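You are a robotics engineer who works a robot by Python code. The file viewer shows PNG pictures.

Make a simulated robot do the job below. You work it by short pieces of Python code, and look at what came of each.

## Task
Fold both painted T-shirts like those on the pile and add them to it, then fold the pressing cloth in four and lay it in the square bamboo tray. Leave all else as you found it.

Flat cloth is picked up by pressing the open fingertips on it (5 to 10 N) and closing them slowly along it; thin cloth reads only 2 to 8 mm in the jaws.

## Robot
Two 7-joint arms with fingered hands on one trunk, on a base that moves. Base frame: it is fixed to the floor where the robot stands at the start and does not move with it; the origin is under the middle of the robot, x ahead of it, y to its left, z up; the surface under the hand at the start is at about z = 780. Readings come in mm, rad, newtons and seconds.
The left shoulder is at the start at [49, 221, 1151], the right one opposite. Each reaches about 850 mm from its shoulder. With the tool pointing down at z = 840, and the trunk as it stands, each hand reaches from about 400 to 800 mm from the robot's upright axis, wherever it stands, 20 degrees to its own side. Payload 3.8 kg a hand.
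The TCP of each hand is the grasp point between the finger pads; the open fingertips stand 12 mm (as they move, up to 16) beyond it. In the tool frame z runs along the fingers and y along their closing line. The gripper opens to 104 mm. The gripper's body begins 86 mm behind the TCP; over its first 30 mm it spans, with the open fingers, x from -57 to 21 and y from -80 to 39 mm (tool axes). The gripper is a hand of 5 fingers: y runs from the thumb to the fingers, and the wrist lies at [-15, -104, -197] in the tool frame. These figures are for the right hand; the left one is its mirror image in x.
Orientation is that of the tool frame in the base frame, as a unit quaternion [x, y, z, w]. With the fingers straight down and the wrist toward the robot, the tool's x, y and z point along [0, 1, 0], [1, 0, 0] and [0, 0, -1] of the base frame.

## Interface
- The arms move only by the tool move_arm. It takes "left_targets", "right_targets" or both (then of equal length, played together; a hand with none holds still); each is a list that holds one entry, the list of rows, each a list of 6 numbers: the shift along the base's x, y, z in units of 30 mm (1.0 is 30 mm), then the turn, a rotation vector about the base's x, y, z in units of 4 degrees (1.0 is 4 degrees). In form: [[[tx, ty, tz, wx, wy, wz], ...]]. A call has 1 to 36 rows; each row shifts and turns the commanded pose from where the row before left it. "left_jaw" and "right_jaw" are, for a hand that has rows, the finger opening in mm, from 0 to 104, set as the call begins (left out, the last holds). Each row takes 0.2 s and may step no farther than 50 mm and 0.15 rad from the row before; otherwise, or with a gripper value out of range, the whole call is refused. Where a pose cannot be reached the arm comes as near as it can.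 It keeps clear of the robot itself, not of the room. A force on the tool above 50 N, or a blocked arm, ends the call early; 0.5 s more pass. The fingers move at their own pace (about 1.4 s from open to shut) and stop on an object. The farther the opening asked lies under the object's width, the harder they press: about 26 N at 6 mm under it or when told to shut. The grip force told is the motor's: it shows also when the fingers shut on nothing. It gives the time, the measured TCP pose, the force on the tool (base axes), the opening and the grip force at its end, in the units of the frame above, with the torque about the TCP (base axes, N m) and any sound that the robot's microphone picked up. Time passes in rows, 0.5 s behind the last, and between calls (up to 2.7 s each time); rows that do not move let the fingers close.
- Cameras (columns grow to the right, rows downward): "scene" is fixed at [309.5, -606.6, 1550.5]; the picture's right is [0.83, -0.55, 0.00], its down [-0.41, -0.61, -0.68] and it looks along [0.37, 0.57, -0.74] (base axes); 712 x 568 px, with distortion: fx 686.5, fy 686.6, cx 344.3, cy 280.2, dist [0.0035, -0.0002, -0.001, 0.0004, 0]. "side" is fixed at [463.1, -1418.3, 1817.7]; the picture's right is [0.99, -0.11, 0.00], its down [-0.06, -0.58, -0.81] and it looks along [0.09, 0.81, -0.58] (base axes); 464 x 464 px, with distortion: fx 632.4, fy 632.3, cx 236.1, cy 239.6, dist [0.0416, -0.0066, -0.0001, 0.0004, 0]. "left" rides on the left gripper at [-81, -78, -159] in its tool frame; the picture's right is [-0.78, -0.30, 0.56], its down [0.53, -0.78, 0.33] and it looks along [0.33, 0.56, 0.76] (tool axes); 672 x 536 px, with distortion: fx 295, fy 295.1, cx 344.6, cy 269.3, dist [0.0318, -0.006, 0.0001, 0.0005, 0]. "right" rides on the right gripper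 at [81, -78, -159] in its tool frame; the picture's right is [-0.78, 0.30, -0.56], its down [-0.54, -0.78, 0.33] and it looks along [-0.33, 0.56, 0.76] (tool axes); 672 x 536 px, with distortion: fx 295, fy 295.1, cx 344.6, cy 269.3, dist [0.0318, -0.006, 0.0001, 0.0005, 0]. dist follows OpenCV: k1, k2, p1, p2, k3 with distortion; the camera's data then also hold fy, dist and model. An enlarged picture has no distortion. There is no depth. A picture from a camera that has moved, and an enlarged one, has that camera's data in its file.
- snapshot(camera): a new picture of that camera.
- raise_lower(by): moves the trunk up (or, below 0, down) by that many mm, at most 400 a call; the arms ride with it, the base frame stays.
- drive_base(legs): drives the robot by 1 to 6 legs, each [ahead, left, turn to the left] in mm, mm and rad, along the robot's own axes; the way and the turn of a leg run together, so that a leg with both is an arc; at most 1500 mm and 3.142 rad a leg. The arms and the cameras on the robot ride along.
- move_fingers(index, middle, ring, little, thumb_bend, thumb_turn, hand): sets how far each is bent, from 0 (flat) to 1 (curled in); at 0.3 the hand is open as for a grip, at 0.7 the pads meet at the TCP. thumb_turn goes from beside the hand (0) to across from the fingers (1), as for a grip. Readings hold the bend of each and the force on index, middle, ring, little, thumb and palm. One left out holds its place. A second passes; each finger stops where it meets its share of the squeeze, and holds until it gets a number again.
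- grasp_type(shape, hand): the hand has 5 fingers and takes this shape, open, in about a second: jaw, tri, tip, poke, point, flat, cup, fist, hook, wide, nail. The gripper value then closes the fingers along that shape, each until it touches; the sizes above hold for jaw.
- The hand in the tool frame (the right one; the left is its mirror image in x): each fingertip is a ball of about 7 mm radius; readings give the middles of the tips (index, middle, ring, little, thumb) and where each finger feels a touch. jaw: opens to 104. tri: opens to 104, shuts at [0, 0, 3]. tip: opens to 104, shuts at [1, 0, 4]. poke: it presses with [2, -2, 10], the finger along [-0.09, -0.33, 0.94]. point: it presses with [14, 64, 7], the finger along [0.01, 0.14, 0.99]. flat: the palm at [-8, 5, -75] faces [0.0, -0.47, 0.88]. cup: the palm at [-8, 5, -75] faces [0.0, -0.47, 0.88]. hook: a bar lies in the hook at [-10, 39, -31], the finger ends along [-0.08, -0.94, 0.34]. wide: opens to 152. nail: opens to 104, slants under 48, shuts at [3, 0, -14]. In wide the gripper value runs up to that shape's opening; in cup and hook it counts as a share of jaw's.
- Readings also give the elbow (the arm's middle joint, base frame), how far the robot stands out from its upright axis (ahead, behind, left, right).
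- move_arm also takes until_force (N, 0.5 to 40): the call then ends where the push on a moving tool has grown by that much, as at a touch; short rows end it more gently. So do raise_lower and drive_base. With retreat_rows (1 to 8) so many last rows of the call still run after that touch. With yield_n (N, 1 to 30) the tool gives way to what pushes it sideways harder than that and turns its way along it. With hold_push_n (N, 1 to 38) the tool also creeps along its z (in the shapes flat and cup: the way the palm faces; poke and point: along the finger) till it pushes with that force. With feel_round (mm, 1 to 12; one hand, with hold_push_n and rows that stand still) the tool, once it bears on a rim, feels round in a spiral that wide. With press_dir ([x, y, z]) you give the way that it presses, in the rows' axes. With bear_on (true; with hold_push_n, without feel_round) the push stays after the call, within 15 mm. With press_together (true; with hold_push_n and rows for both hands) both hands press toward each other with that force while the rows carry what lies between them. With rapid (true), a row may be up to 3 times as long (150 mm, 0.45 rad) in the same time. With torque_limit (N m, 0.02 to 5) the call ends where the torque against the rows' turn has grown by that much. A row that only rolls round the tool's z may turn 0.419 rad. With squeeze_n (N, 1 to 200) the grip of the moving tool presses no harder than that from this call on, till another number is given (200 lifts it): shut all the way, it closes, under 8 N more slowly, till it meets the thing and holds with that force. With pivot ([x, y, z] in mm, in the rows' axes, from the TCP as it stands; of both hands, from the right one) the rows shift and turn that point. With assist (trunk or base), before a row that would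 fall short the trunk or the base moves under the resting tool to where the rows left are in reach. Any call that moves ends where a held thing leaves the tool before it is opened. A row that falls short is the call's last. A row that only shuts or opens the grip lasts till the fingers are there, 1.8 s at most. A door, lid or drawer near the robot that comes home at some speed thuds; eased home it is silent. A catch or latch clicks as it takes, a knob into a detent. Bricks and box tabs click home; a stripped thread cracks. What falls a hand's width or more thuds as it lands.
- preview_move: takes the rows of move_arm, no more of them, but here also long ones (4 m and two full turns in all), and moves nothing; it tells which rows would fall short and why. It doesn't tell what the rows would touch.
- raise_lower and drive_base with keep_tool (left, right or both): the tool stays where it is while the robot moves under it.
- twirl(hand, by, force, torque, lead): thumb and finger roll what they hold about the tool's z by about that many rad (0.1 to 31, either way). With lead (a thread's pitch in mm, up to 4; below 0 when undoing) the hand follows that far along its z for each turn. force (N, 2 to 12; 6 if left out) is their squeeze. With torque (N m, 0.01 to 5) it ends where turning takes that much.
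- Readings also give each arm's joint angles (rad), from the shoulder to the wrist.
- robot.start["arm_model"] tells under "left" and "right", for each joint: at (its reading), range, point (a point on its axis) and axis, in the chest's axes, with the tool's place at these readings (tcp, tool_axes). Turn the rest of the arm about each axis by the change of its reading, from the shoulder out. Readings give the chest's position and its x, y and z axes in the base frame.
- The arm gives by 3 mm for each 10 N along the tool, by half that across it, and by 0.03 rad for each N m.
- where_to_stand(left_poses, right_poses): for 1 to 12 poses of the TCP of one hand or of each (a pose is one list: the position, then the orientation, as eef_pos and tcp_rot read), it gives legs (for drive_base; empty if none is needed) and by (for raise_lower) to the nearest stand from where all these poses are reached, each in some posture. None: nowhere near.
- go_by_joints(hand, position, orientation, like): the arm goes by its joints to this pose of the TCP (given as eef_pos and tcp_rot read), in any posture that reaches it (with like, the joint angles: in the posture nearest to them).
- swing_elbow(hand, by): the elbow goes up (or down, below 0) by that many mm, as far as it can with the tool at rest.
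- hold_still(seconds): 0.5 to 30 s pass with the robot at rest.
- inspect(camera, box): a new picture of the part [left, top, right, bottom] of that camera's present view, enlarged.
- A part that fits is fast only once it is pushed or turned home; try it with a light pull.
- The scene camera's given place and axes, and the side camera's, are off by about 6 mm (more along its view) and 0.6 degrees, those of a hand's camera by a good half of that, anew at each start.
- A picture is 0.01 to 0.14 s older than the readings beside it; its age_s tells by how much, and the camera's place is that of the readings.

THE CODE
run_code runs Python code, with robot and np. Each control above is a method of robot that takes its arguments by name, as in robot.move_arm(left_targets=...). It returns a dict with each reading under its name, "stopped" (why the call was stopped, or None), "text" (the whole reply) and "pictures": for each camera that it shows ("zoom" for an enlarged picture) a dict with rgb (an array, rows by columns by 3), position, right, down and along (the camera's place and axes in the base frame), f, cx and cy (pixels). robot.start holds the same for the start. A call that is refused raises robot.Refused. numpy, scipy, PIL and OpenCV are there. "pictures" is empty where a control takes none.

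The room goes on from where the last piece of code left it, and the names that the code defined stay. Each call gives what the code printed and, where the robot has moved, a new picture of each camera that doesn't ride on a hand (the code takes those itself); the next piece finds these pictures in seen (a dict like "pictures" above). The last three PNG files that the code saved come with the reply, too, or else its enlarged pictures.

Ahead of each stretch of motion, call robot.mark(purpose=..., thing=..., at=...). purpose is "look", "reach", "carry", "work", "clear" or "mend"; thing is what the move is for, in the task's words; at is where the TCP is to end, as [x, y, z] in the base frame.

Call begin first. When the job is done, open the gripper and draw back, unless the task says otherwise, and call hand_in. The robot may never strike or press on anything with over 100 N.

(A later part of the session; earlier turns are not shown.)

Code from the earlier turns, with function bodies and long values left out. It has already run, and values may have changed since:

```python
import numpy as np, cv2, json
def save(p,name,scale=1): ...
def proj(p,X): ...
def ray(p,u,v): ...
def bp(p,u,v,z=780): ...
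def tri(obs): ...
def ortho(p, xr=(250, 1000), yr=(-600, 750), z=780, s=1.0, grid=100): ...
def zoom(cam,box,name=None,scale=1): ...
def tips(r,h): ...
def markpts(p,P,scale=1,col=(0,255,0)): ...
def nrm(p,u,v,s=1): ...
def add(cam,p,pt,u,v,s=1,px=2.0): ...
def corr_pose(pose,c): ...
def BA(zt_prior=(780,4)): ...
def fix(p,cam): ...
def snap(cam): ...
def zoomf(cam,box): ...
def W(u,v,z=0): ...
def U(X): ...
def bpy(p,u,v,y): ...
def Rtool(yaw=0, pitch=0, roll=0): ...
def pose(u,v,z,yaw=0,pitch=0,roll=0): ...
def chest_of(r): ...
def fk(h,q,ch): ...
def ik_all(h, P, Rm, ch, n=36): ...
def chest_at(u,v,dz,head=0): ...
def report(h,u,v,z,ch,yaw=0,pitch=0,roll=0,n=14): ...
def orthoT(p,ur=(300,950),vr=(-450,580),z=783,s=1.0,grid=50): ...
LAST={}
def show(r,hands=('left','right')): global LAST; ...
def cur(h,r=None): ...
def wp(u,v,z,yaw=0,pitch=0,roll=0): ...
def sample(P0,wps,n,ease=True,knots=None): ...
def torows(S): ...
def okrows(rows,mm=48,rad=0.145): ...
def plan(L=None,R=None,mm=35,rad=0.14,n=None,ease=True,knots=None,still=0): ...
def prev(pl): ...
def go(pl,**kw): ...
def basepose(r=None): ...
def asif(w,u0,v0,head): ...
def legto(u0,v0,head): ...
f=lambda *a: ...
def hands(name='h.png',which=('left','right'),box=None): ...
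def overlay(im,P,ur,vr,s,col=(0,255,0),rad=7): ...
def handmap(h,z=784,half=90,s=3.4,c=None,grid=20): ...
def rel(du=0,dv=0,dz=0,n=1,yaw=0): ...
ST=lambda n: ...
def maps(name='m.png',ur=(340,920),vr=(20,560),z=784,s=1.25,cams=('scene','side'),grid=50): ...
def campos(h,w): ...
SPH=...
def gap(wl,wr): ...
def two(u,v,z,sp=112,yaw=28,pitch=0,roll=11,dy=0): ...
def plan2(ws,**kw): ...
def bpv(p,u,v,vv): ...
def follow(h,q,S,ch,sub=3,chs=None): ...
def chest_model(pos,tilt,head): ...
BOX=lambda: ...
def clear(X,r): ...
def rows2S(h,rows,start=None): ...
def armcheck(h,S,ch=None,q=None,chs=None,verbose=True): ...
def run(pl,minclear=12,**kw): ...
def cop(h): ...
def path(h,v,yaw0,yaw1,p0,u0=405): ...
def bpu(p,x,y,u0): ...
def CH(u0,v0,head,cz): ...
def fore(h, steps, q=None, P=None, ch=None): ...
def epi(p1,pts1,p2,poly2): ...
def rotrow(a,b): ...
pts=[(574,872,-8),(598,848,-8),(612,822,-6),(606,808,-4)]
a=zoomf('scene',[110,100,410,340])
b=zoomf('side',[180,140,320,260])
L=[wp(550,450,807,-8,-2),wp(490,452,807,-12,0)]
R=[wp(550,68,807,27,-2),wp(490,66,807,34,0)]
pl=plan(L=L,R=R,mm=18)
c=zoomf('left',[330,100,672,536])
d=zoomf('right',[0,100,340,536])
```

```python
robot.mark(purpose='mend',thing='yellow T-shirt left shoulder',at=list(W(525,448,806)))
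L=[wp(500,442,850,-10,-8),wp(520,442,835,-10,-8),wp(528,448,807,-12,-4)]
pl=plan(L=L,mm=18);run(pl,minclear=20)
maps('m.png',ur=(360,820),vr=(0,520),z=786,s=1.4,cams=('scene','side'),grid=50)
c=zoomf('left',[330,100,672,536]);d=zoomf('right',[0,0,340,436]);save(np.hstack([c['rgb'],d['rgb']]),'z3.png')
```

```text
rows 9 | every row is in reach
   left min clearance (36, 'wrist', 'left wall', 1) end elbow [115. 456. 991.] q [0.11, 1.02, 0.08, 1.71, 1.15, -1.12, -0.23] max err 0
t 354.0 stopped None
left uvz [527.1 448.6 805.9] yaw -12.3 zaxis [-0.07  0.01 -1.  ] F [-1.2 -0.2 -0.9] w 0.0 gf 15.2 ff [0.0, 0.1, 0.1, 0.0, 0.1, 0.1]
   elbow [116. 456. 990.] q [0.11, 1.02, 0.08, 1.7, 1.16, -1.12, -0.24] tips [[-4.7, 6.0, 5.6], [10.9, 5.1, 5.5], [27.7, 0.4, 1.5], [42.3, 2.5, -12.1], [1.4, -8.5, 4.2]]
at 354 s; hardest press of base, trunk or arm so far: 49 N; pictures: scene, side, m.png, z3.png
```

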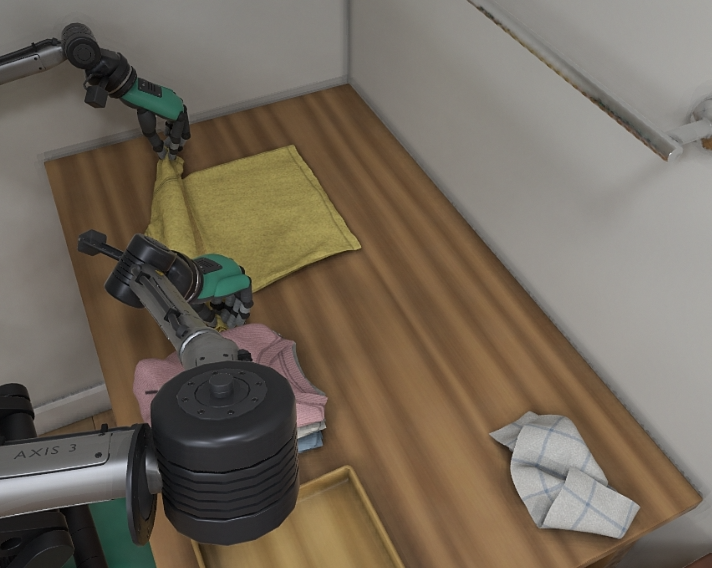

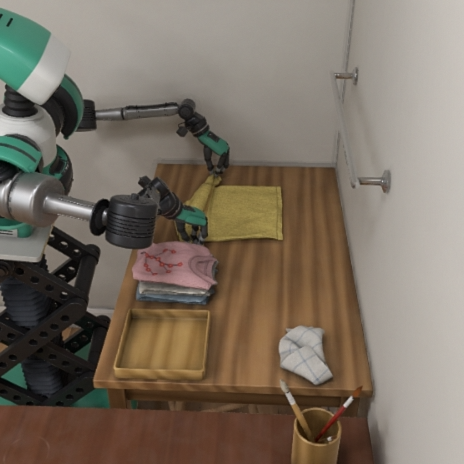

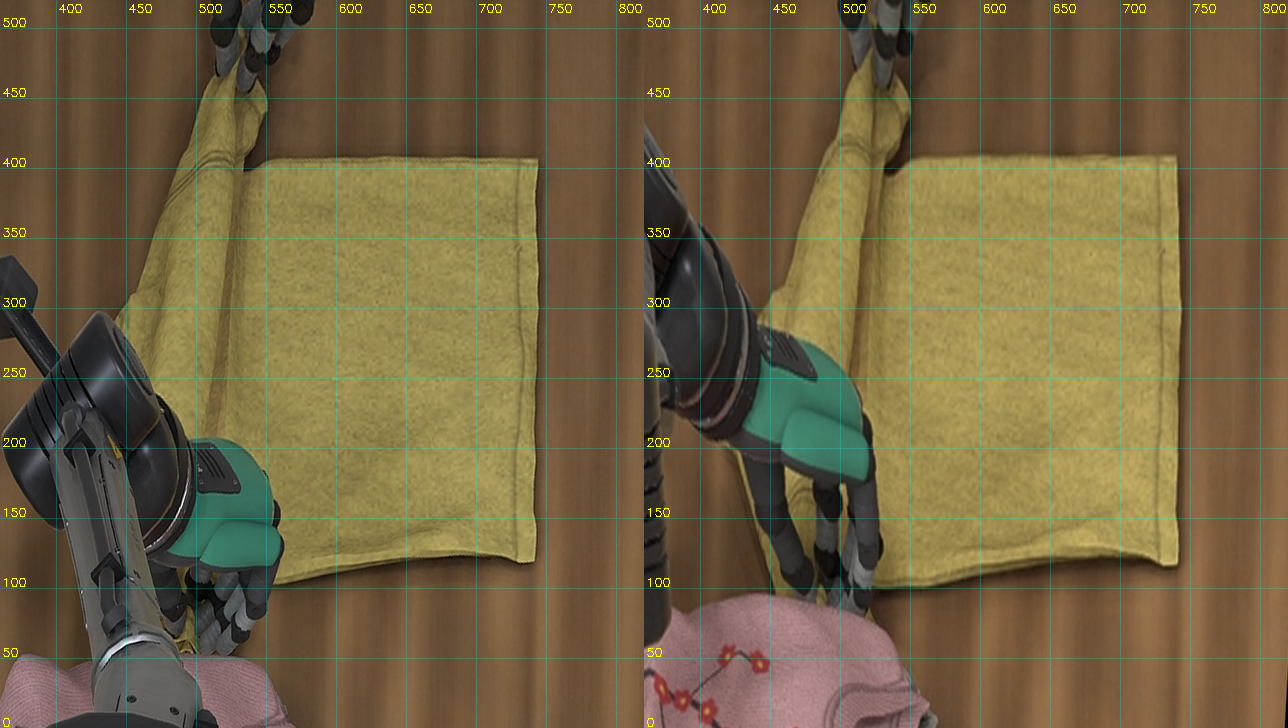

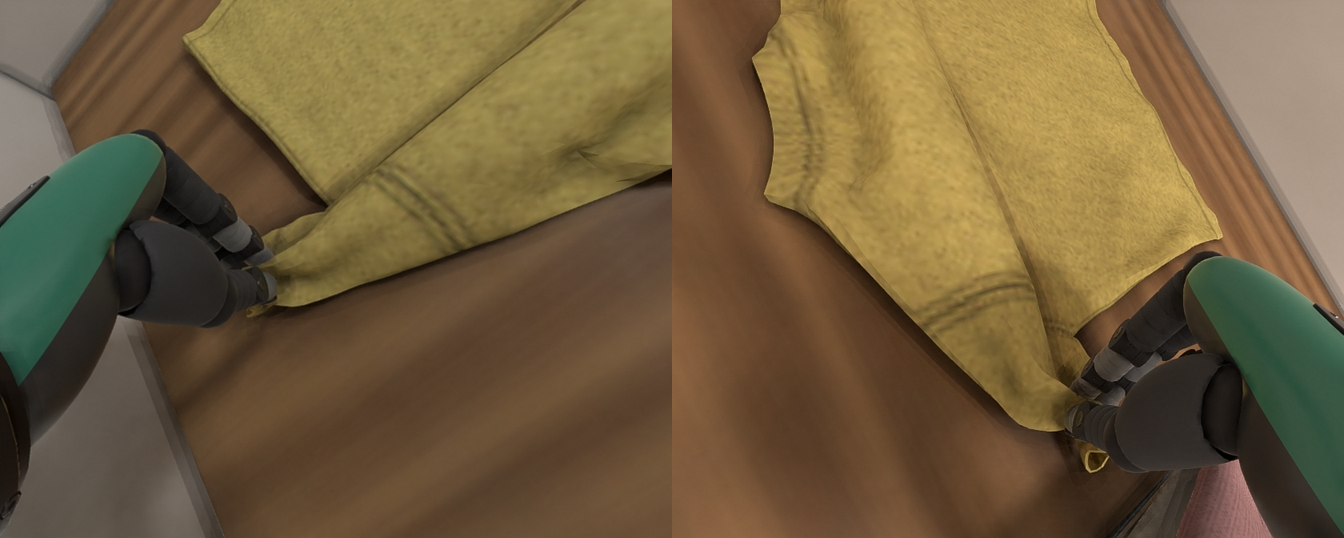

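```python
robot.mark(purpose='clear',thing='yellow T-shirt',at=list(W(535,440,850)))
pl=plan(L=[wp(535,442,850,-16,0)],n=3);pl['left_targets'][0]=ST(3)+pl['left_targets'][0]
run(pl,left_jaw=46,minclear=20)
maps('m.png',ur=(360,820),vr=(0,520),z=786,s=1.4,cams=('scene','side'),grid=50);hands()
```

```text
rows 6 | every row is in reach
   left min clearance (35, 'wrist', 'left wall', 6) end elbow [ 114.  461. 1000.] q [0.11, 1.04, 0.16, 1.75, 1.24, -1.14, -0.3] max err 0
t 356.6 stopped None
left uvz [535.2 444.  850.1] yaw -15.7 zaxis [-0. -0. -1.] F [-0.2 -0.2 -0.8] w 45.9 gf 0.0 ff [0.0, 0.0, 0.0, 0.0, 0.1, 0.0]
   elbow [116. 458. 997.] q [0.12, 1.04, 0.16, 1.75, 1.24, -1.14, -0.29] tips [[-6.4, 29.6, 4.3], [10.9, 29.6, 3.6], [28.3, 30.9, -0.5], [43.3, 32.1, -11.3], [0.7, -31.5, 3.3]]
at 357 s; hardest press of base, trunk or arm so far: 49 N; pictures: scene, side, m.png, h.png
```

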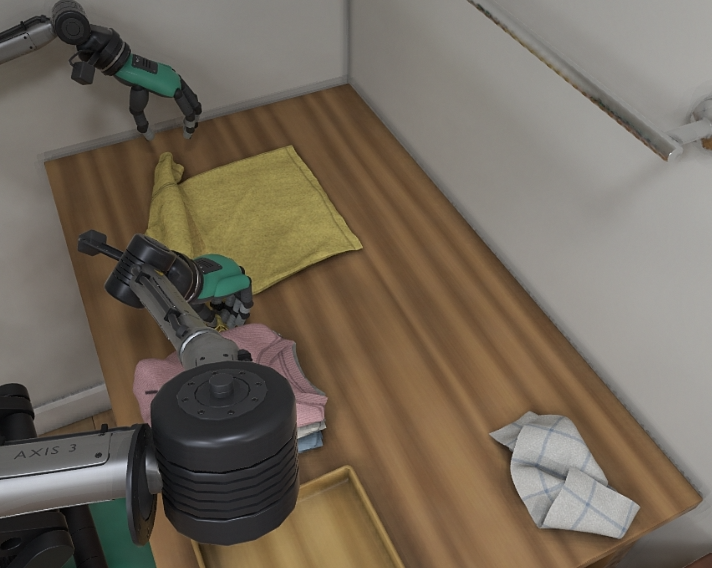

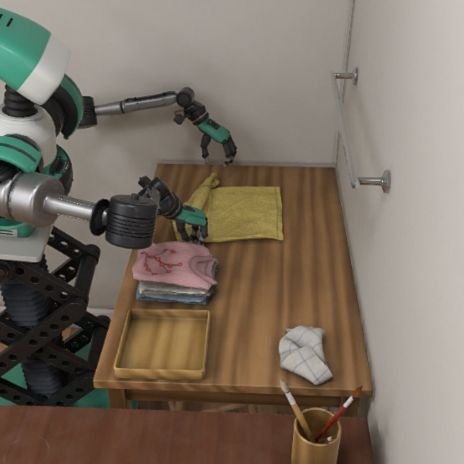

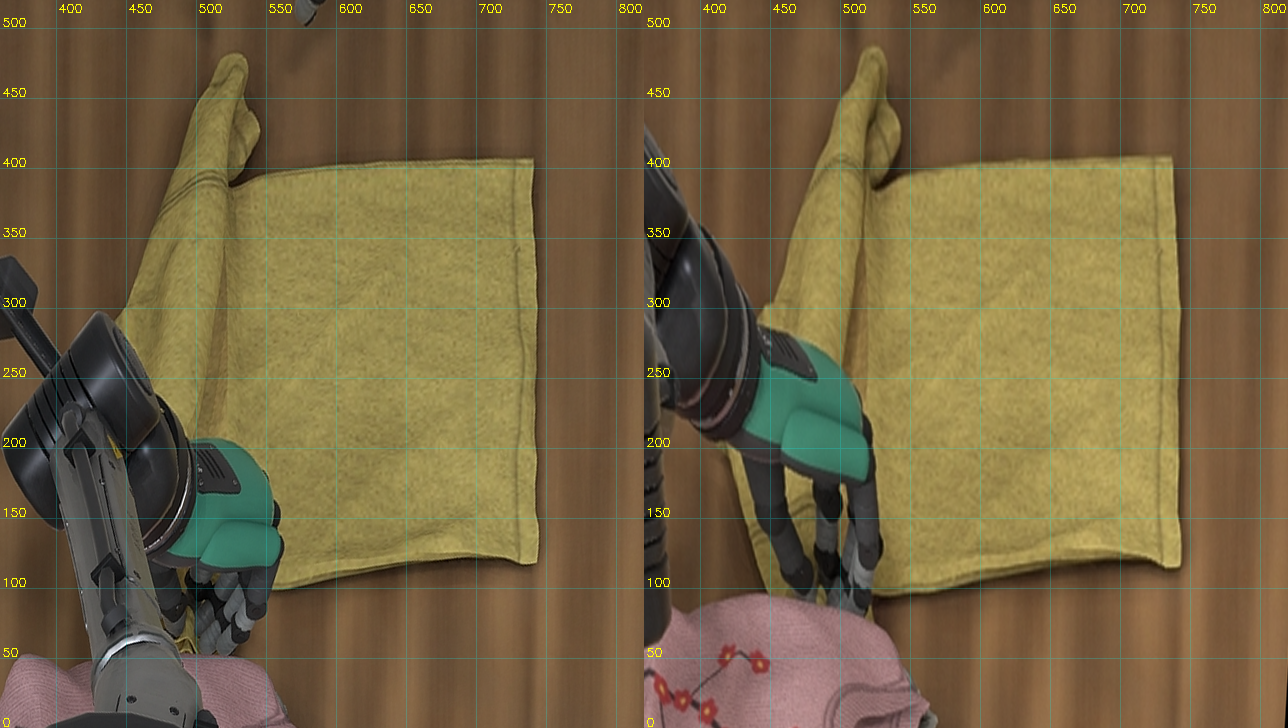

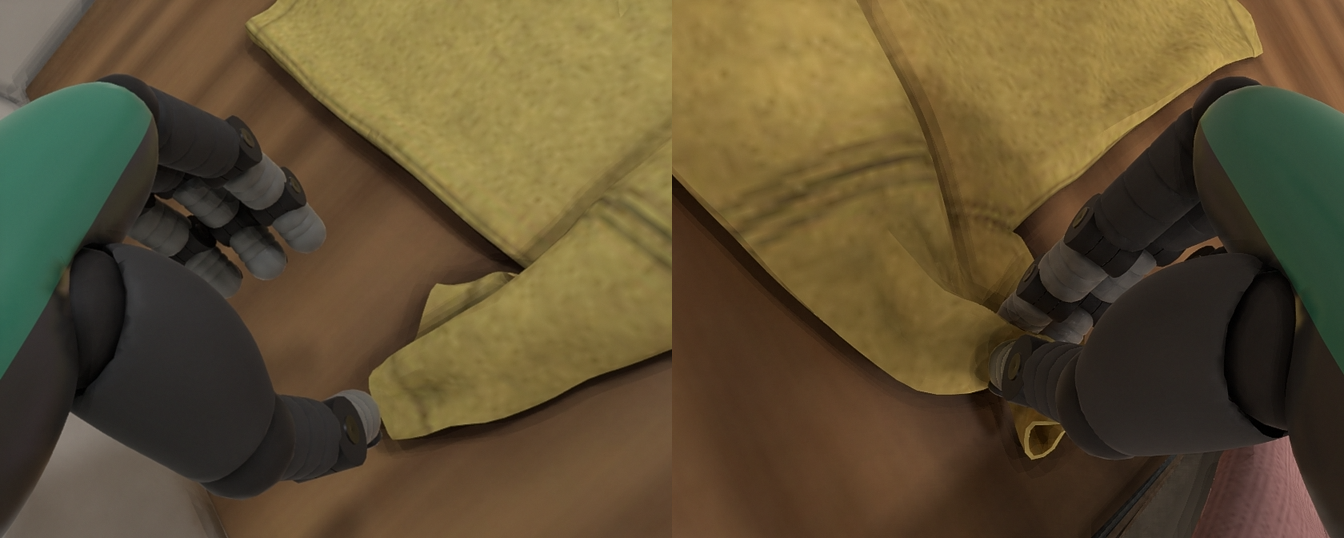

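```python
robot.mark(purpose='work',thing='yellow T-shirt shoulder pleat',at=list(W(507,362,794)))
pl=plan(L=[wp(512,378,835,-10,0.5),wp(507,362,802,-8,0.7)],mm=28,still=3)
run(pl,left_jaw=42,hold_push_n=4,minclear=20);print(cop('left'))
save(handmap('left',z=786,half=90,s=3.2),'hm.png');hands()
```

```text
rows 8 | every row is in reach
   left min clearance (48, 'elbow', 'left wall', 1) end elbow [ 79. 438. 968.] q [-0.1, 0.92, 0.14, 2.03, 0.88, -1.06, 0.09] max err 0
t 358.5 stopped None
left uvz [509.1 360.3 793.7] yaw -8.0 zaxis [ 0.01  0.01 -1.  ] F [-0.9 -0.6  4.7] w 42.5 gf 0.1 ff [0.0, 0.0, 0.0, 0.1, 0.0, 0.0]
   elbow [ 80. 438. 967.] q [-0.08, 0.91, 0.1, 2.02, 0.86, -1.04, 0.09] tips [[-6.1, 28.6, 4.1], [11.6, 28.1, 4.1], [28.2, 29.3, 0.2], [43.3, 31.2, -12.3], [0.5, -29.1, 4.0]]
[-3.8 -9.7 11.9]
at 359 s; hardest press of base, trunk or arm so far: 49 N; pictures: scene, side, hm.png, h.png
```

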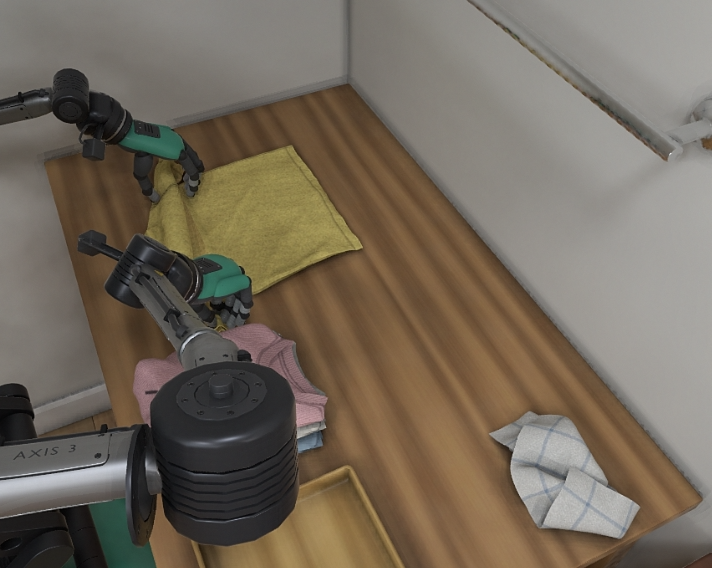

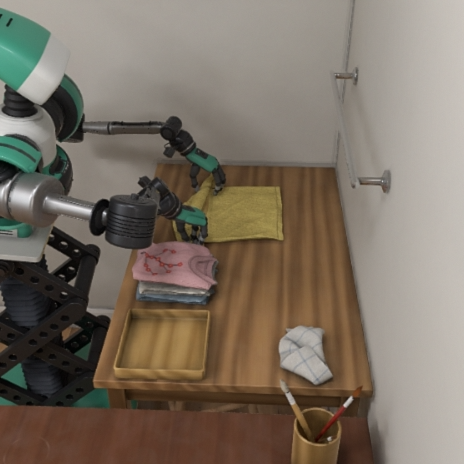

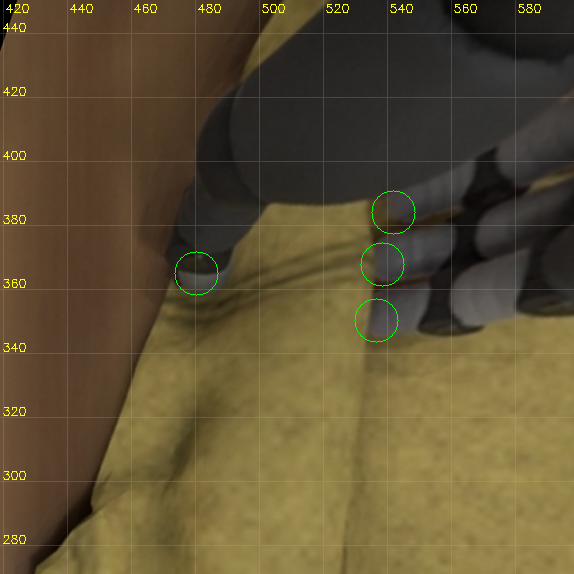

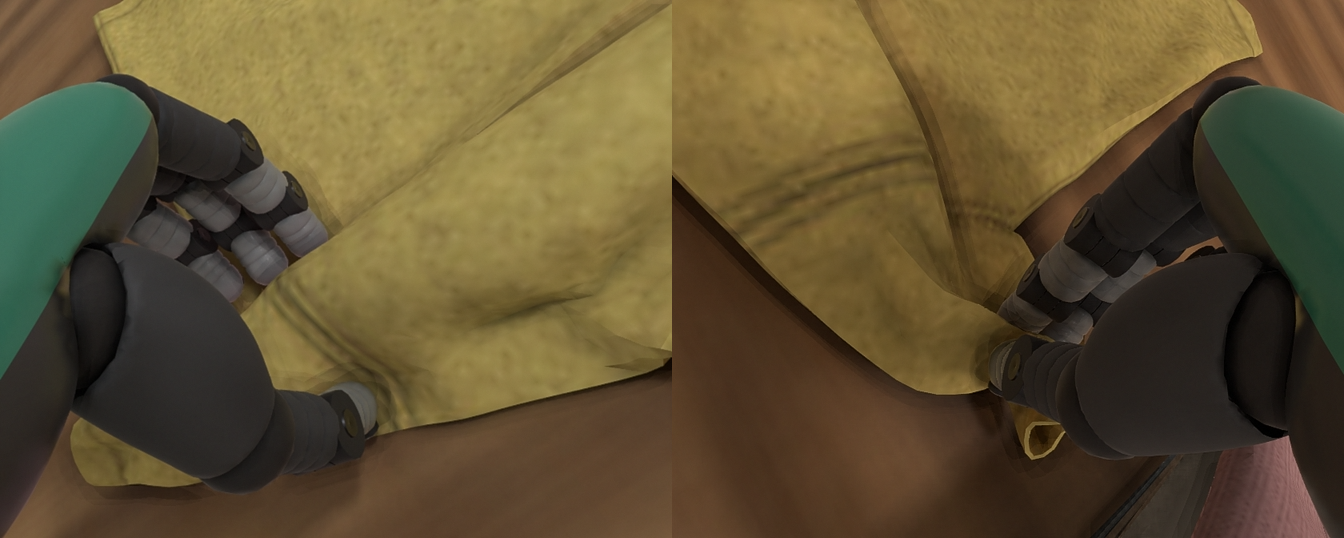

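```python
r=robot.move_arm(left_targets=[rel(-18,3,0,4)+ST(2)],left_jaw=98,hold_push_n=4);show(r,['left']);print(cop('left'))
maps('m.png',ur=(360,820),vr=(0,520),z=786,s=1.4,cams=('scene','side'),grid=50);hands()
```

```text
t 360.2 stopped None
left uvz [489.7 362.2 792.6] yaw -8.1 zaxis [ 0.01  0.01 -1.  ] F [-0.5 -0.1  6.9] w 89.2 gf 2.9 ff [0.1, 0.1, 0.0, 0.1, 0.4, 0.0]
   elbow [ 60. 438. 969.] q [-0.19, 0.91, 0.19, 2.07, 0.87, -1.03, 0.08] tips [[-6.0, 45.0, 5.0], [11.1, 51.7, 4.1], [28.2, 46.7, 0.1], [43.3, 48.8, -14.4], [0.0, -46.6, 5.2]]
[-3.7  7.9 12.1]
at 360 s; hardest press of base, trunk or arm so far: 49 N; pictures: scene, side, m.png, h.png
```

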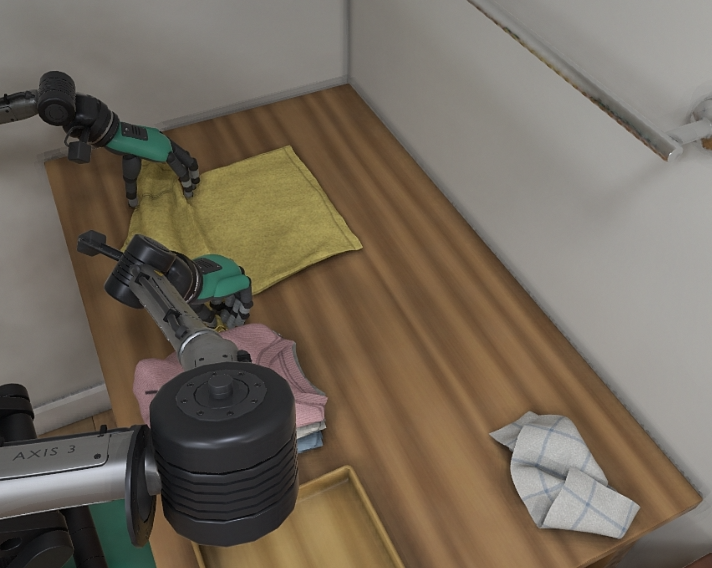

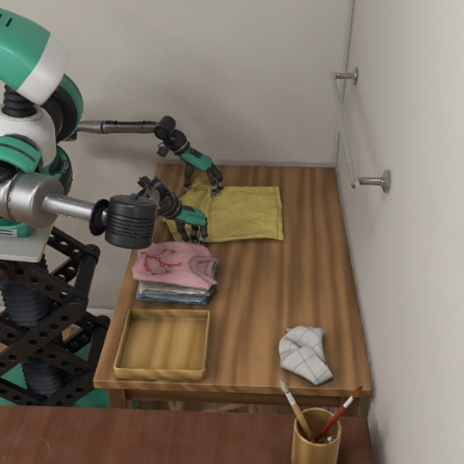

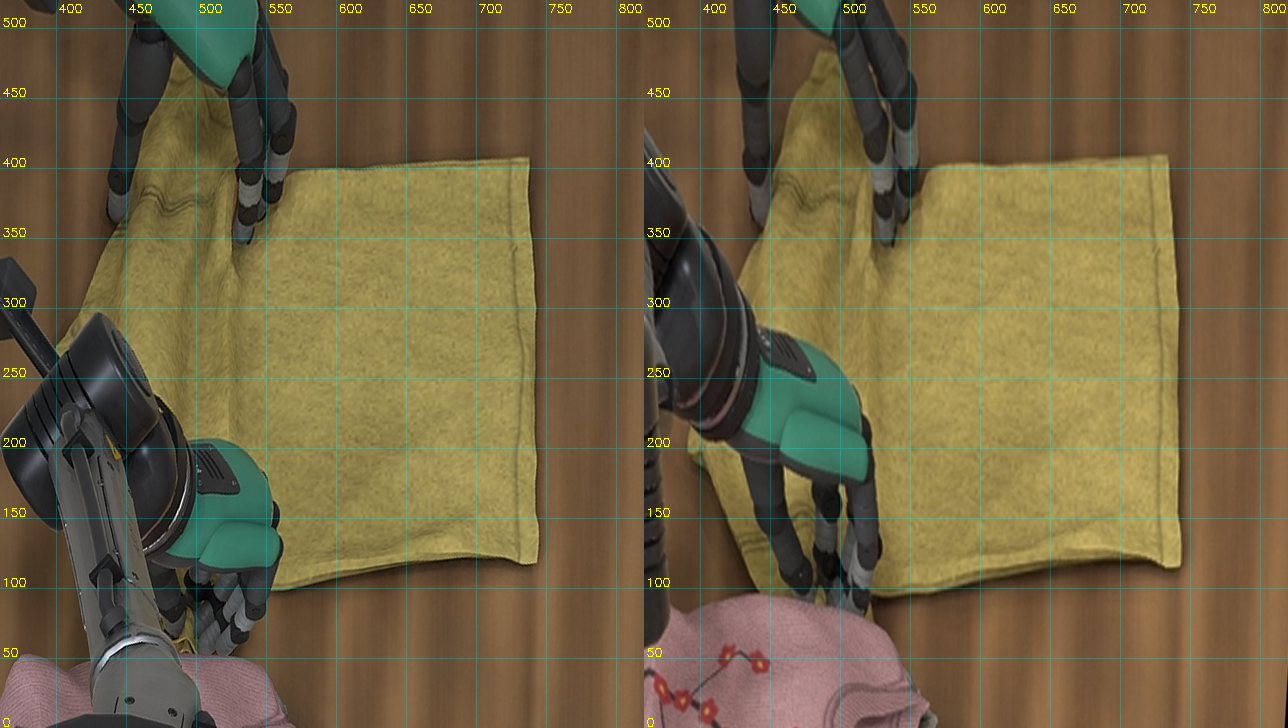

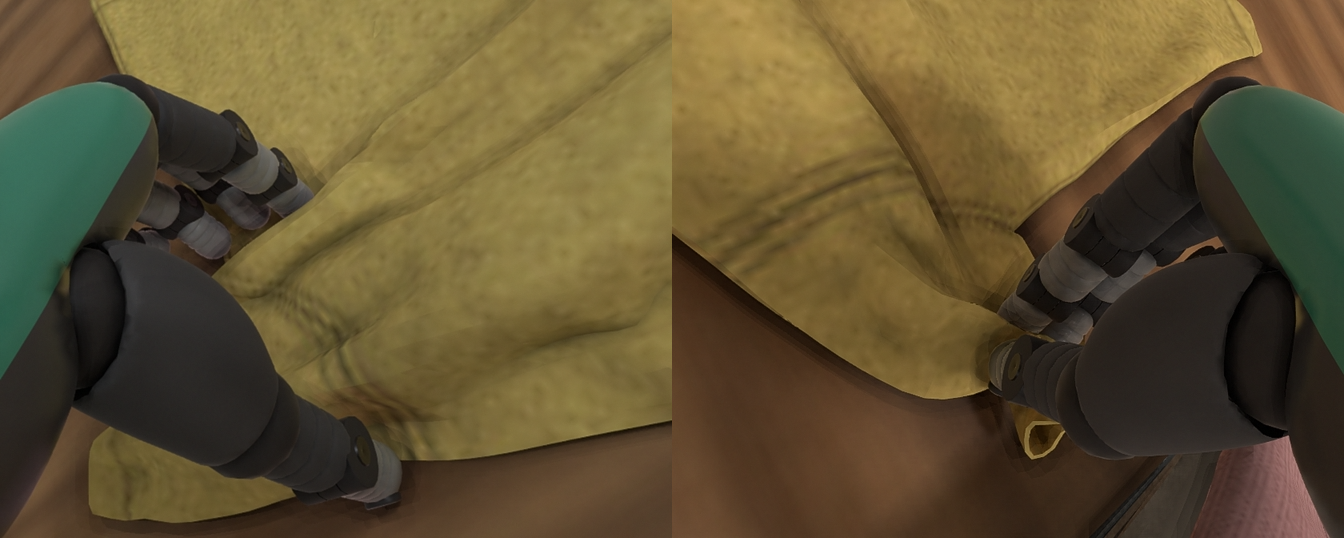

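```python
def segd(p,a,b):
    t=np.clip((p-a)@(b-a)/((b-a)@(b-a)),0,1);return np.linalg.norm(p-a-t*(b-a))
def cross(SL,SR,ch=None,qL=None,qR=None):
    ch=ch or chest_of(LAST);out=[]
    oL=follow('left',LAST['left_joint angles'] if qL is None else qL,SL,ch);oR=follow('right',LAST['right_joint angles'] if qR is None else qR,SR,ch)
    for i in range(len(oL)):
        A={};
        for h,o,S,m in(('left',oL,SL,-1),('right',oR,SR,1)):
            p,M,pts,ax=fk(h,o[i][0],ch);A[h]=(pts[3],pts[5],[(S[i+1][0]+S[i+1][1].apply([m*c[0],c[1],c[2]]),r) for c,r in SPH])
        g=gap(SL[i+1],SR[i+1])[0]
        for a,b in(('left','right'),('right','left')):
            for c,r in A[a][2]: g=min(g,segd(c,A[b][0],A[b][1])-r-38,np.linalg.norm(c-A[b][0])-r-68)
        out.append(round(g))
    return out,oL[-1][0],oR[-1][0]
def xcheck(pl):
    n=len(list(pl.values())[0][0]);S={h:rows2S(h,pl[h+'_targets'][0] if h+'_targets' in pl else ST(n)) for h in('left','right')}
    o=cross(S['left'],S['right'])[0];print('cross',o);return min(o)
L=[wp(495,360,835,-12,0),wp(620,290,890,-45,5),wp(714,146,830,-78,1)]
pl=plan(L=L,mm=38);prev(pl);armcheck('left',rows2S('left',pl['left_targets'][0]));xcheck(pl)
SL=rows2S('left',pl['left_targets'][0]);qL=follow('left',LAST['left_joint angles'],SL,chest_of(LAST))[-1][0]
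for yw in(35,55,70):
    SL2=sample(wp(714,146,795,-78,1),[wp(730,160,835,-72,0),wp(738,190,840,-68,-5),wp(742,212,808,-65,-10)],12)
    SR2=sample(cur('right'),[wp(492,100,880,40,0),wp(490,200,900,yw,0),wp(490,285,812,yw,0)],12)
    print(yw,cross(SL2,SR2,qL=qL)[0]);armcheck('right',SR2)
armcheck('left',SL2,q=qL);
```

```text
rows 15 | every row is in reach
   left min clearance (48, 'elbow', 'left wall', 5) end elbow [ 378.  264. 1042.] q [1.28, 0.2, -0.64, 0.58, 1.3, -1.41, -1.32] max err 0
cross [150, 153, 159, 168, 176, 185, 195, 189, 183, 179, 174, 149, 127, 107, 92]
35 [74, 69, 61, 49, 18, -25, -58, -58, -44, -48, -43, -34]
   right min clearance (105, 'wrist', 'pile', 1) end elbow [ 399. -101. 1108.] q [1.62, -0.31, -1.89, 1.22, 0.93, -0.99, 1.3] max err 0
55 [74, 69, 61, 53, 35, 5, -21, -40, -38, -23, -19, -14]
   right min clearance (105, 'wrist', 'pile', 1) end elbow [ 409. -121. 1109.] q [1.62, -0.23, -1.89, 1.24, 1.08, -0.77, 0.88] max err 0
70 [72, 65, 58, 54, 47, 30, 12, -10, -22, -19, -7, 5]
   right min clearance (107, 'wrist', 'pile', 1) end elbow [ 411. -128. 1105.] q [1.61, -0.21, -1.87, 1.19, 1.32, -0.66, 0.41] max err 0
   left min clearance (127, 'wrist', 'rail', 8) end elbow [ 393.  243. 1082.] q [1.42, 0.12, -0.66, 0.22, 1.12, -1.28, -1.28] max err 8
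at 360 s; hardest press of base, trunk or arm so far: 49 N; pictures: scene, side
```

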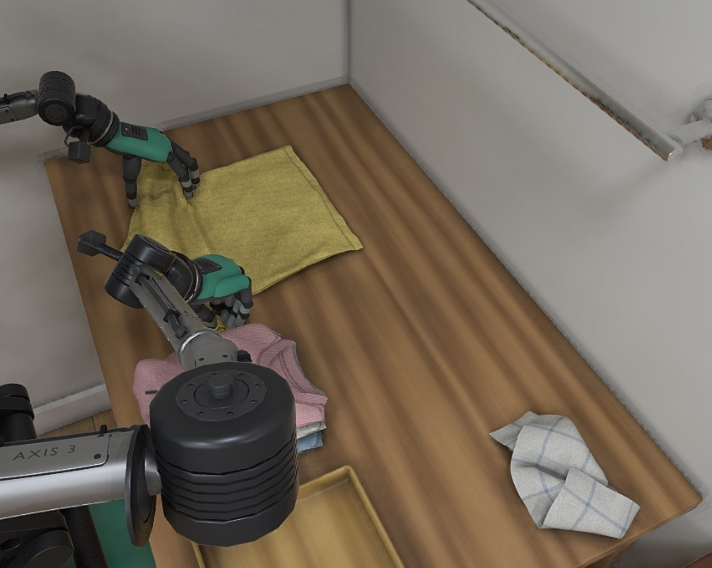

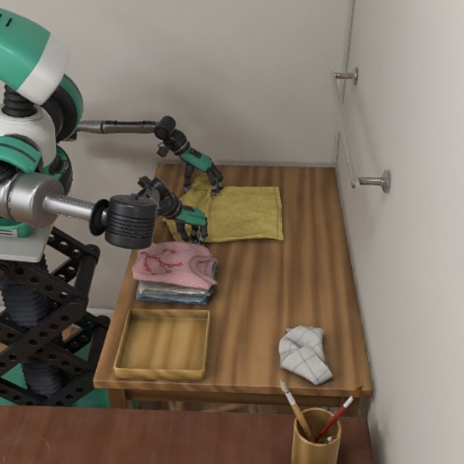

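```python
SL2=sample(wp(714,146,795,-78,1),[wp(717,158,832,-72,0),wp(719,188,838,-66,-3),wp(720,210,808,-62,-8)],12)
armcheck('left',SL2,q=qL)
for yw,p,ro in((60,25,0),(70,30,0),(45,10,30),(35,0,40),(60,20,20)):
    SR2=sample(cur('right'),[wp(480,100,880,(yw+33)/2,p/2,ro/2),wp(472,200,895,yw,p,ro),wp(470,285,812,yw,p,ro)],12)
    print(yw,p,ro,cross(SL2,SR2,qL=qL)[0]);armcheck('right',SR2)
```

```text
left min clearance (148, 'wrist', 'rail', 8) end elbow [ 369.  287. 1036.] q [1.25, 0.28, -0.7, 0.64, 1.17, -1.32, -1.07] max err 0
60 25 0 [84, 94, 105, 111, 92, 69, 52, 38, 37, 48, 50, 53]
   right min clearance (85, 'wrist', 'pile', 12) end elbow [ 416. -188. 1053.] q [1.43, 0.0, -1.89, 1.57, 0.12, -0.66, 1.43] max err 0
70 30 0 [88, 101, 116, 121, 109, 87, 67, 50, 44, 51, 64, 76]
   right min clearance (58, 'wrist', 'pile', 12) end elbow [ 410. -212. 1029.] q [1.34, 0.08, -1.82, 1.54, 0.01, -0.41, 1.31] max err 0
45 10 30 [84, 93, 106, 113, 99, 78, 62, 48, 47, 29, 19, 15]
   right min clearance (82, 'wrist', 'pile', 12) end elbow [ 418. -198. 1055.] q [1.43, 0.04, -1.82, 1.43, 0.77, -0.39, 1.3] max err 0
35 0 40 [82, 91, 103, 111, 96, 79, 68, 62, 53, 33, 21, 16]
   right min clearance (80, 'wrist', 'pile', 12) end elbow [ 416. -200. 1047.] q [1.4, 0.05, -1.78, 1.41, 0.92, -0.43, 1.41] max err 0
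60 20 20 [87, 100, 115, 119, 102, 78, 59, 44, 41, 50, 48, 46]
   right min clearance (71, 'wrist', 'pile', 12) end elbow [ 421. -199. 1063.] q [1.47, 0.04, -1.88, 1.43, 0.69, -0.23, 1.12] max err 0
at 360 s; hardest press of base, trunk or arm so far: 49 N; pictures: none, as the robot has not moved
```

```python
robot.mark(purpose='reach',thing='yellow T-shirt hem corner',at=list(W(716,143,795)))
L=[wp(493,361,838,-12,0),wp(620,290,890,-45,5),wp(716,143,826,-78,1)]
pl=plan(L=L,mm=38);xcheck(pl)
pl1={'left_targets':[pl['left_targets'][0][:3]]};pl2={'left_targets':[pl['left_targets'][0][3:]]}
prev(pl);armcheck('left',rows2S('left',pl['left_targets'][0]))
r=robot.move_arm(left_targets=[rel(0,0,22,1)+pl['left_targets'][0][:0]]) if False else None
go(pl1);go(pl2,left_jaw=26)
save(handmap('left',z=786,half=70,s=4),'hm.png')
maps('m.png',ur=(360,820),vr=(0,520),z=786,s=1.4,cams=('scene','side'),grid=50)
```

```text
cross [149, 152, 157, 165, 173, 180, 187, 195, 189, 184, 180, 177, 160, 138, 119, 102, 88]
rows 17 | every row is in reach
   left min clearance (47, 'elbow', 'left wall', 5) end elbow [ 380.  259. 1046.] q [1.29, 0.18, -0.65, 0.53, 1.3, -1.39, -1.34] max err 0
t 361.3 stopped None
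left uvz [493.4 361.7 833.9] yaw -11.9 zaxis [-0. -0. -1.] F [-0.5 -0.5 -0.1] w 96.1 gf 0.1 ff [0.0, 0.0, 0.0, 0.0, 0.0, 0.1]
   elbow [ 74. 448. 985.] q [-0.15, 0.98, 0.24, 2.09, 1.01, -1.11, 0.03] tips [[-6.8, 55.9, 4.4], [10.7, 56.3, 3.7], [28.3, 56.4, 0.9], [42.6, 53.4, -16.7], [-0.3, -57.6, 2.0]]
t 364.6 stopped None
left uvz [716.2 142.1 821.2] yaw -78.1 zaxis [-0.   -0.02 -1.  ] F [-0.8  1.   0.1] w 23.6 gf 0.0 ff [0.1, 0.0, 0.0, 0.1, 0.1, 0.1]
   elbow [ 379.  254. 1046.] q [1.3, 0.17, -0.64, 0.51, 1.29, -1.39, -1.36] tips [[-6.7, 20.6, 4.0], [11.2, 19.8, 4.2], [27.6, 21.4, -0.3], [42.9, 23.4, -11.8], [-0.6, -20.1, 3.1]]
at 365 s; hardest press of base, trunk or arm so far: 49 N; pictures: scene, side, hm.png, m.png
```

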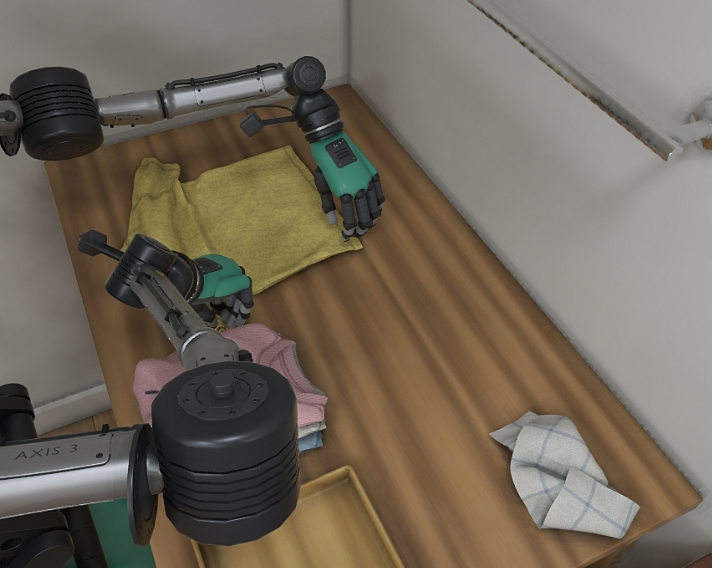

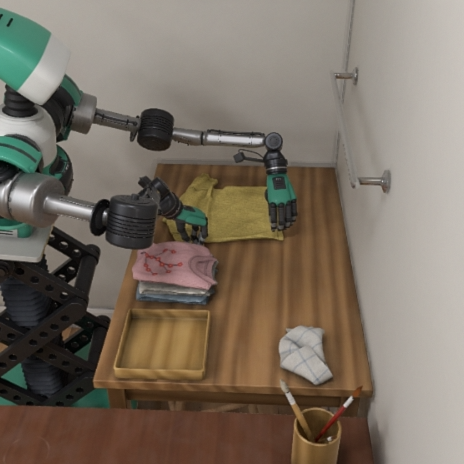

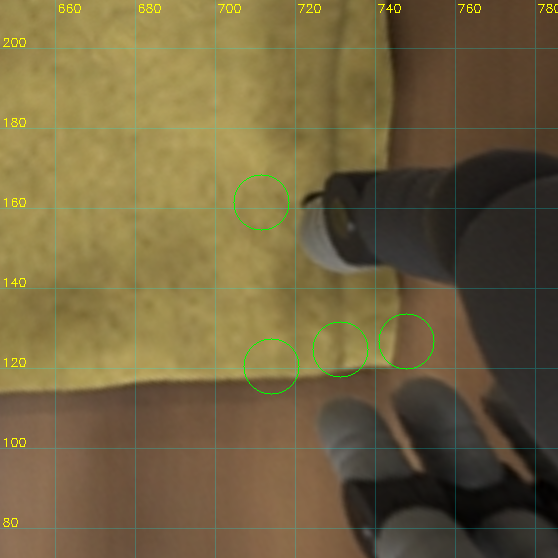

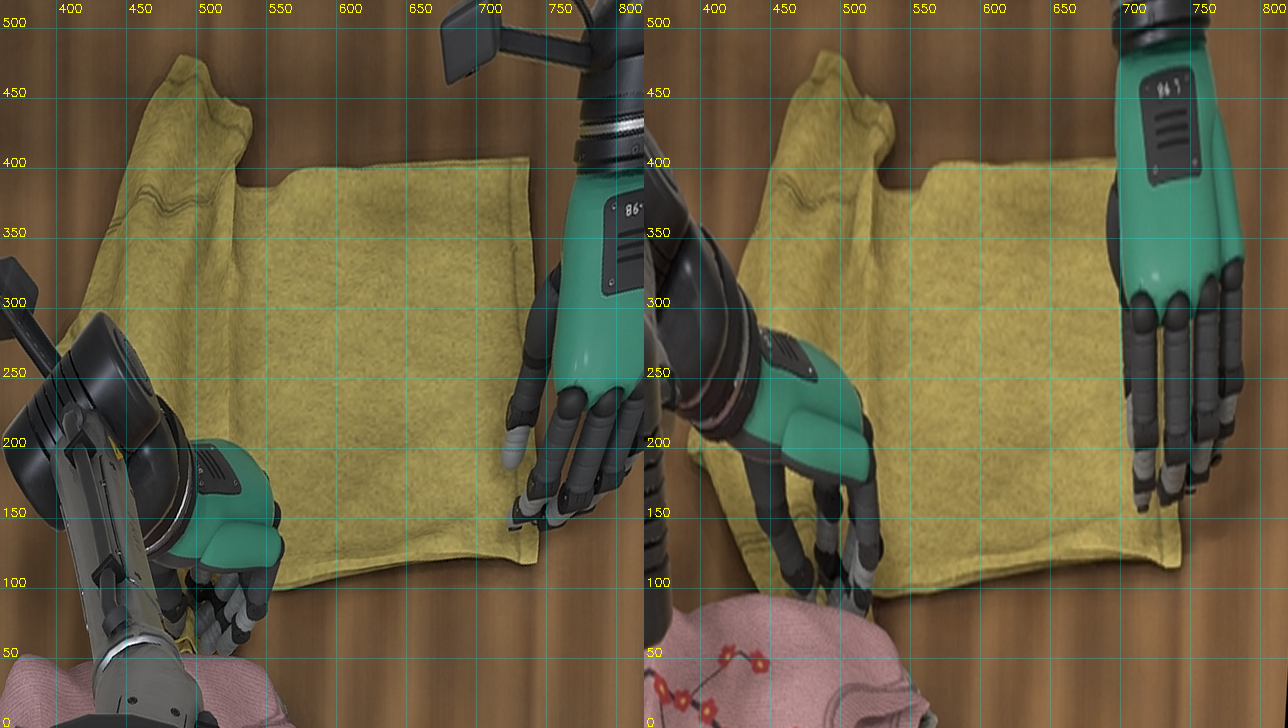

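```python
pl=plan(L=[wp(716,145,801,-79,1.0,1)],n=2,still=4)
run(pl,hold_push_n=7);print(cop('left'))
save(handmap('left',z=786,half=70,s=4),'hm.png')
```

```text
rows 6 | every row is in reach
   left min clearance (161, 'wrist', 'table', 2) end elbow [ 381.  250. 1046.] q [1.29, 0.14, -0.64, 0.43, 1.29, -1.35, -1.44] max err 0
t 366.3 stopped None
left uvz [717.6 145.1 794.7] yaw -79.0 zaxis [ 0.02 -0.01 -1.  ] F [-0.9  0.3  6.8] w 29.6 gf 10.4 ff [0.0, 0.0, 0.1, 0.0, 0.0, 0.0]
   elbow [ 386.  243. 1050.] q [1.31, 0.12, -0.63, 0.36, 1.28, -1.34, -1.48] tips [[-5.7, 19.7, 3.1], [11.2, 19.8, 4.2], [27.6, 21.4, -0.3], [42.9, 23.4, -11.8], [-0.3, -21.0, 1.6]]
[  3.4 -12.5  11.9]
at 367 s; hardest press of base, trunk or arm so far: 49 N; pictures: scene, side, hm.png
```

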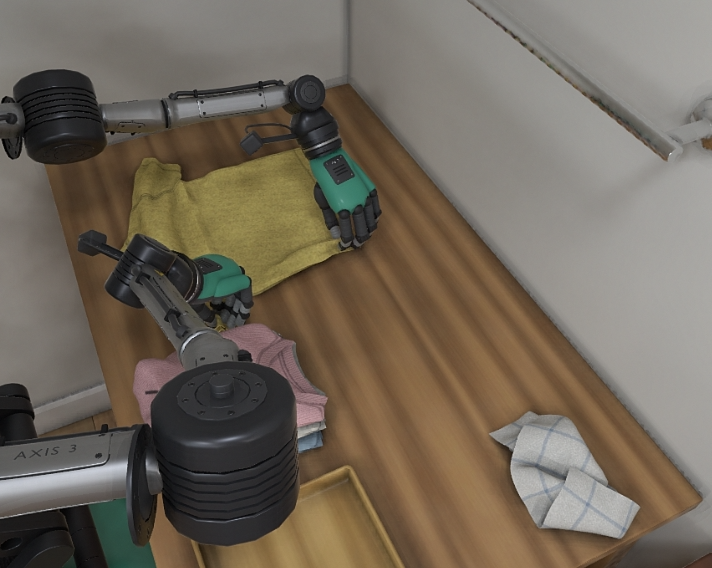

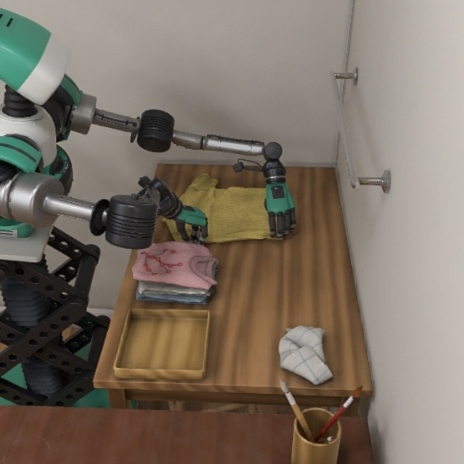

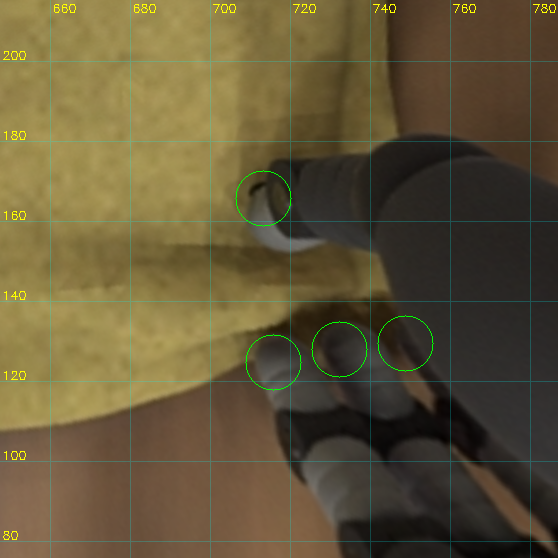

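```python
r=robot.move_arm(left_targets=[rel(-2,9,0,2)+ST(4)],left_jaw=0,hold_push_n=6,squeeze_n=15);show(r,['left']);print(cop('left'))
c=zoomf('left',[250,200,450,400]);save(c,'z2.png');a=zoomf('scene',[300,200,390,270]);save(a,'z1.png')
```

```text
t 368.9 stopped None
left uvz [715.3 152.5 792.6] yaw -79.0 zaxis [ 0.03 -0.02 -1.  ] F [ 0.9 -0.2  7.2] w 9.0 gf 15.2 ff [0.0, 0.0, 0.1, 0.0, 0.1, 0.0]
   elbow [ 382.  252. 1045.] q [1.29, 0.14, -0.62, 0.39, 1.29, -1.34, -1.49] tips [[-6.4, 11.3, 2.6], [11.2, 8.9, 2.7], [26.5, 7.0, 0.6], [43.7, 9.6, -12.0], [-0.7, -3.9, 0.1]]
[-5.1 13.  12.2]
at 369 s; hardest press of base, trunk or arm so far: 49 N; pictures: scene, side, z2.png, z1.png
```

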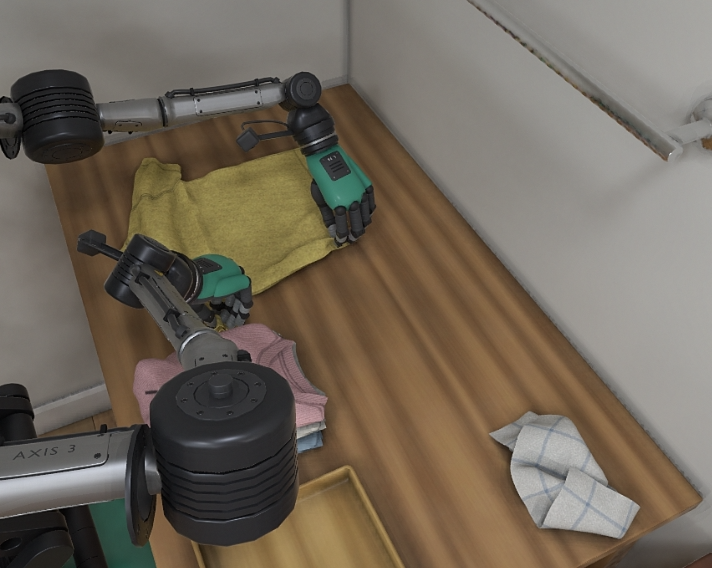

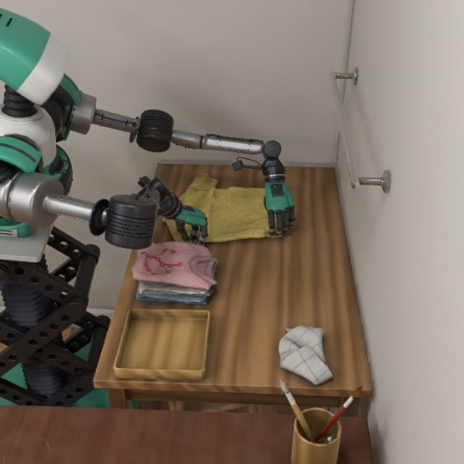

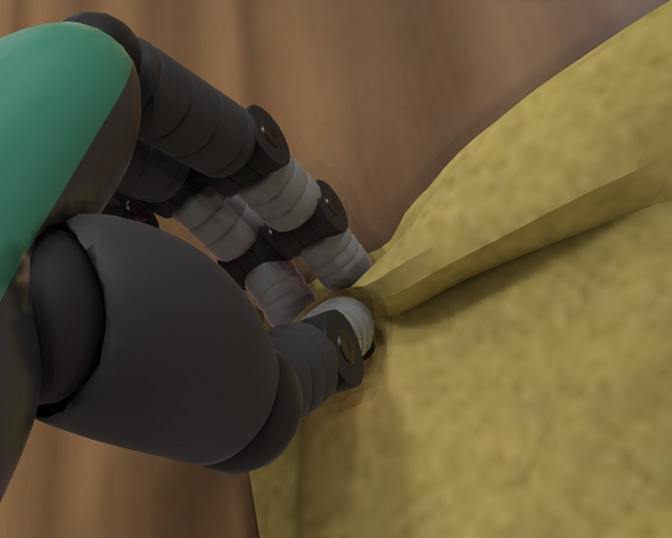

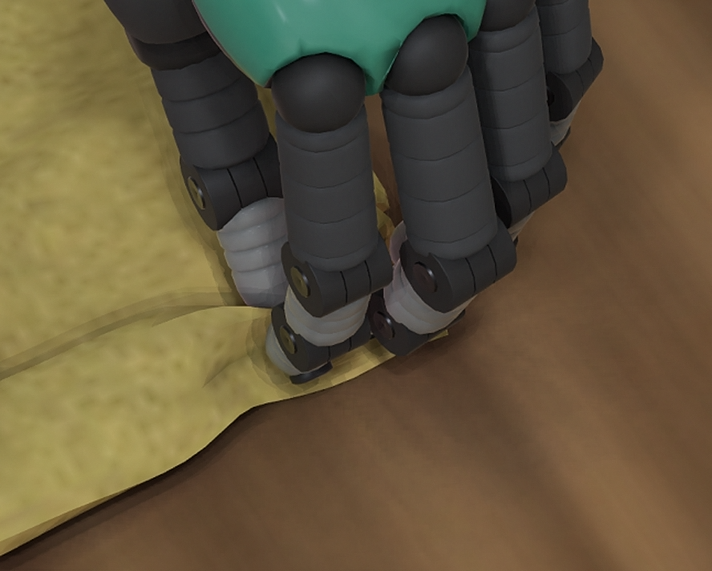

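```python
R=[wp(485,85,852,40,6),wp(476,132,880,48,13),wp(468,196,876,56,20),wp(464,238,846,60,24),wp(463,256,814,60,25)]
L=[wp(717,155,815,-77,1),wp(720,165,832,-73,0),wp(722,185,836,-68,-3),wp(723,198,826,-65,-6),wp(723,204,810,-64,-8)]
pl=plan(L=L,R=R,mm=28,knots=[0,.2,.42,.66,.86,1]);xcheck(pl)
robot.mark(purpose='work',thing='yellow T-shirt right side',at=list(W(463,256,814)))
run(pl,minclear=20)
maps('m.png',ur=(360,820),vr=(40,520),z=790,s=1.4,cams=('scene','side'),grid=50);hands()
```

```text
cross [82, 84, 86, 90, 90, 87, 71, 59, 52, 54, 60, 66, 70]
rows 13 | every row is in reach
   left min clearance (145, 'wrist', 'rail', 8) end elbow [ 375.  277. 1043.] q [1.28, 0.24, -0.68, 0.56, 1.16, -1.33, -1.12] max err 0
   right min clearance (65, 'wrist', 'pile', 13) end elbow [ 420. -216. 1055.] q [1.44, 0.1, -1.9, 1.7, 0.08, -0.69, 1.45] max err 0
t 372.0 stopped None
left uvz [720.7 206.9 805.8] yaw -64.0 zaxis [-0.06  0.13 -0.99] F [-1.1  0.3  1.1] w 5.8 gf 15.6 ff [0.0, 0.0, 0.1, 0.1, 0.1, 0.1]
   elbow [ 374.  274. 1041.] q [1.27, 0.24, -0.67, 0.56, 1.15, -1.33, -1.13] tips [[-6.0, 11.5, 3.3], [10.7, 9.8, 3.8], [26.7, 5.1, 1.1], [41.7, 6.3, -12.3], [-1.1, -5.4, 0.2]]
right uvz [462.4 254.1 813.7] yaw 60.2 zaxis [ 0.21  0.37 -0.91] F [ 1.2 -1.  -0.3] w 0.2 gf 14.9 ff [0.0, 0.1, 0.0, 0.0, 0.0, 0.0]
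   elbow [ 421. -216. 1050.] q [1.44, 0.1, -1.89, 1.7, 0.08, -0.68, 1.44] tips [[1.4, 6.5, 5.2], [-11.1, 4.4, 4.8], [-28.5, -0.6, 0.6], [-42.4, 1.6, -12.2], [-0.6, -8.5, 3.7]]
at 372 s; hardest press of base, trunk or arm so far: 49 N; pictures: scene, side, m.png, h.png
```

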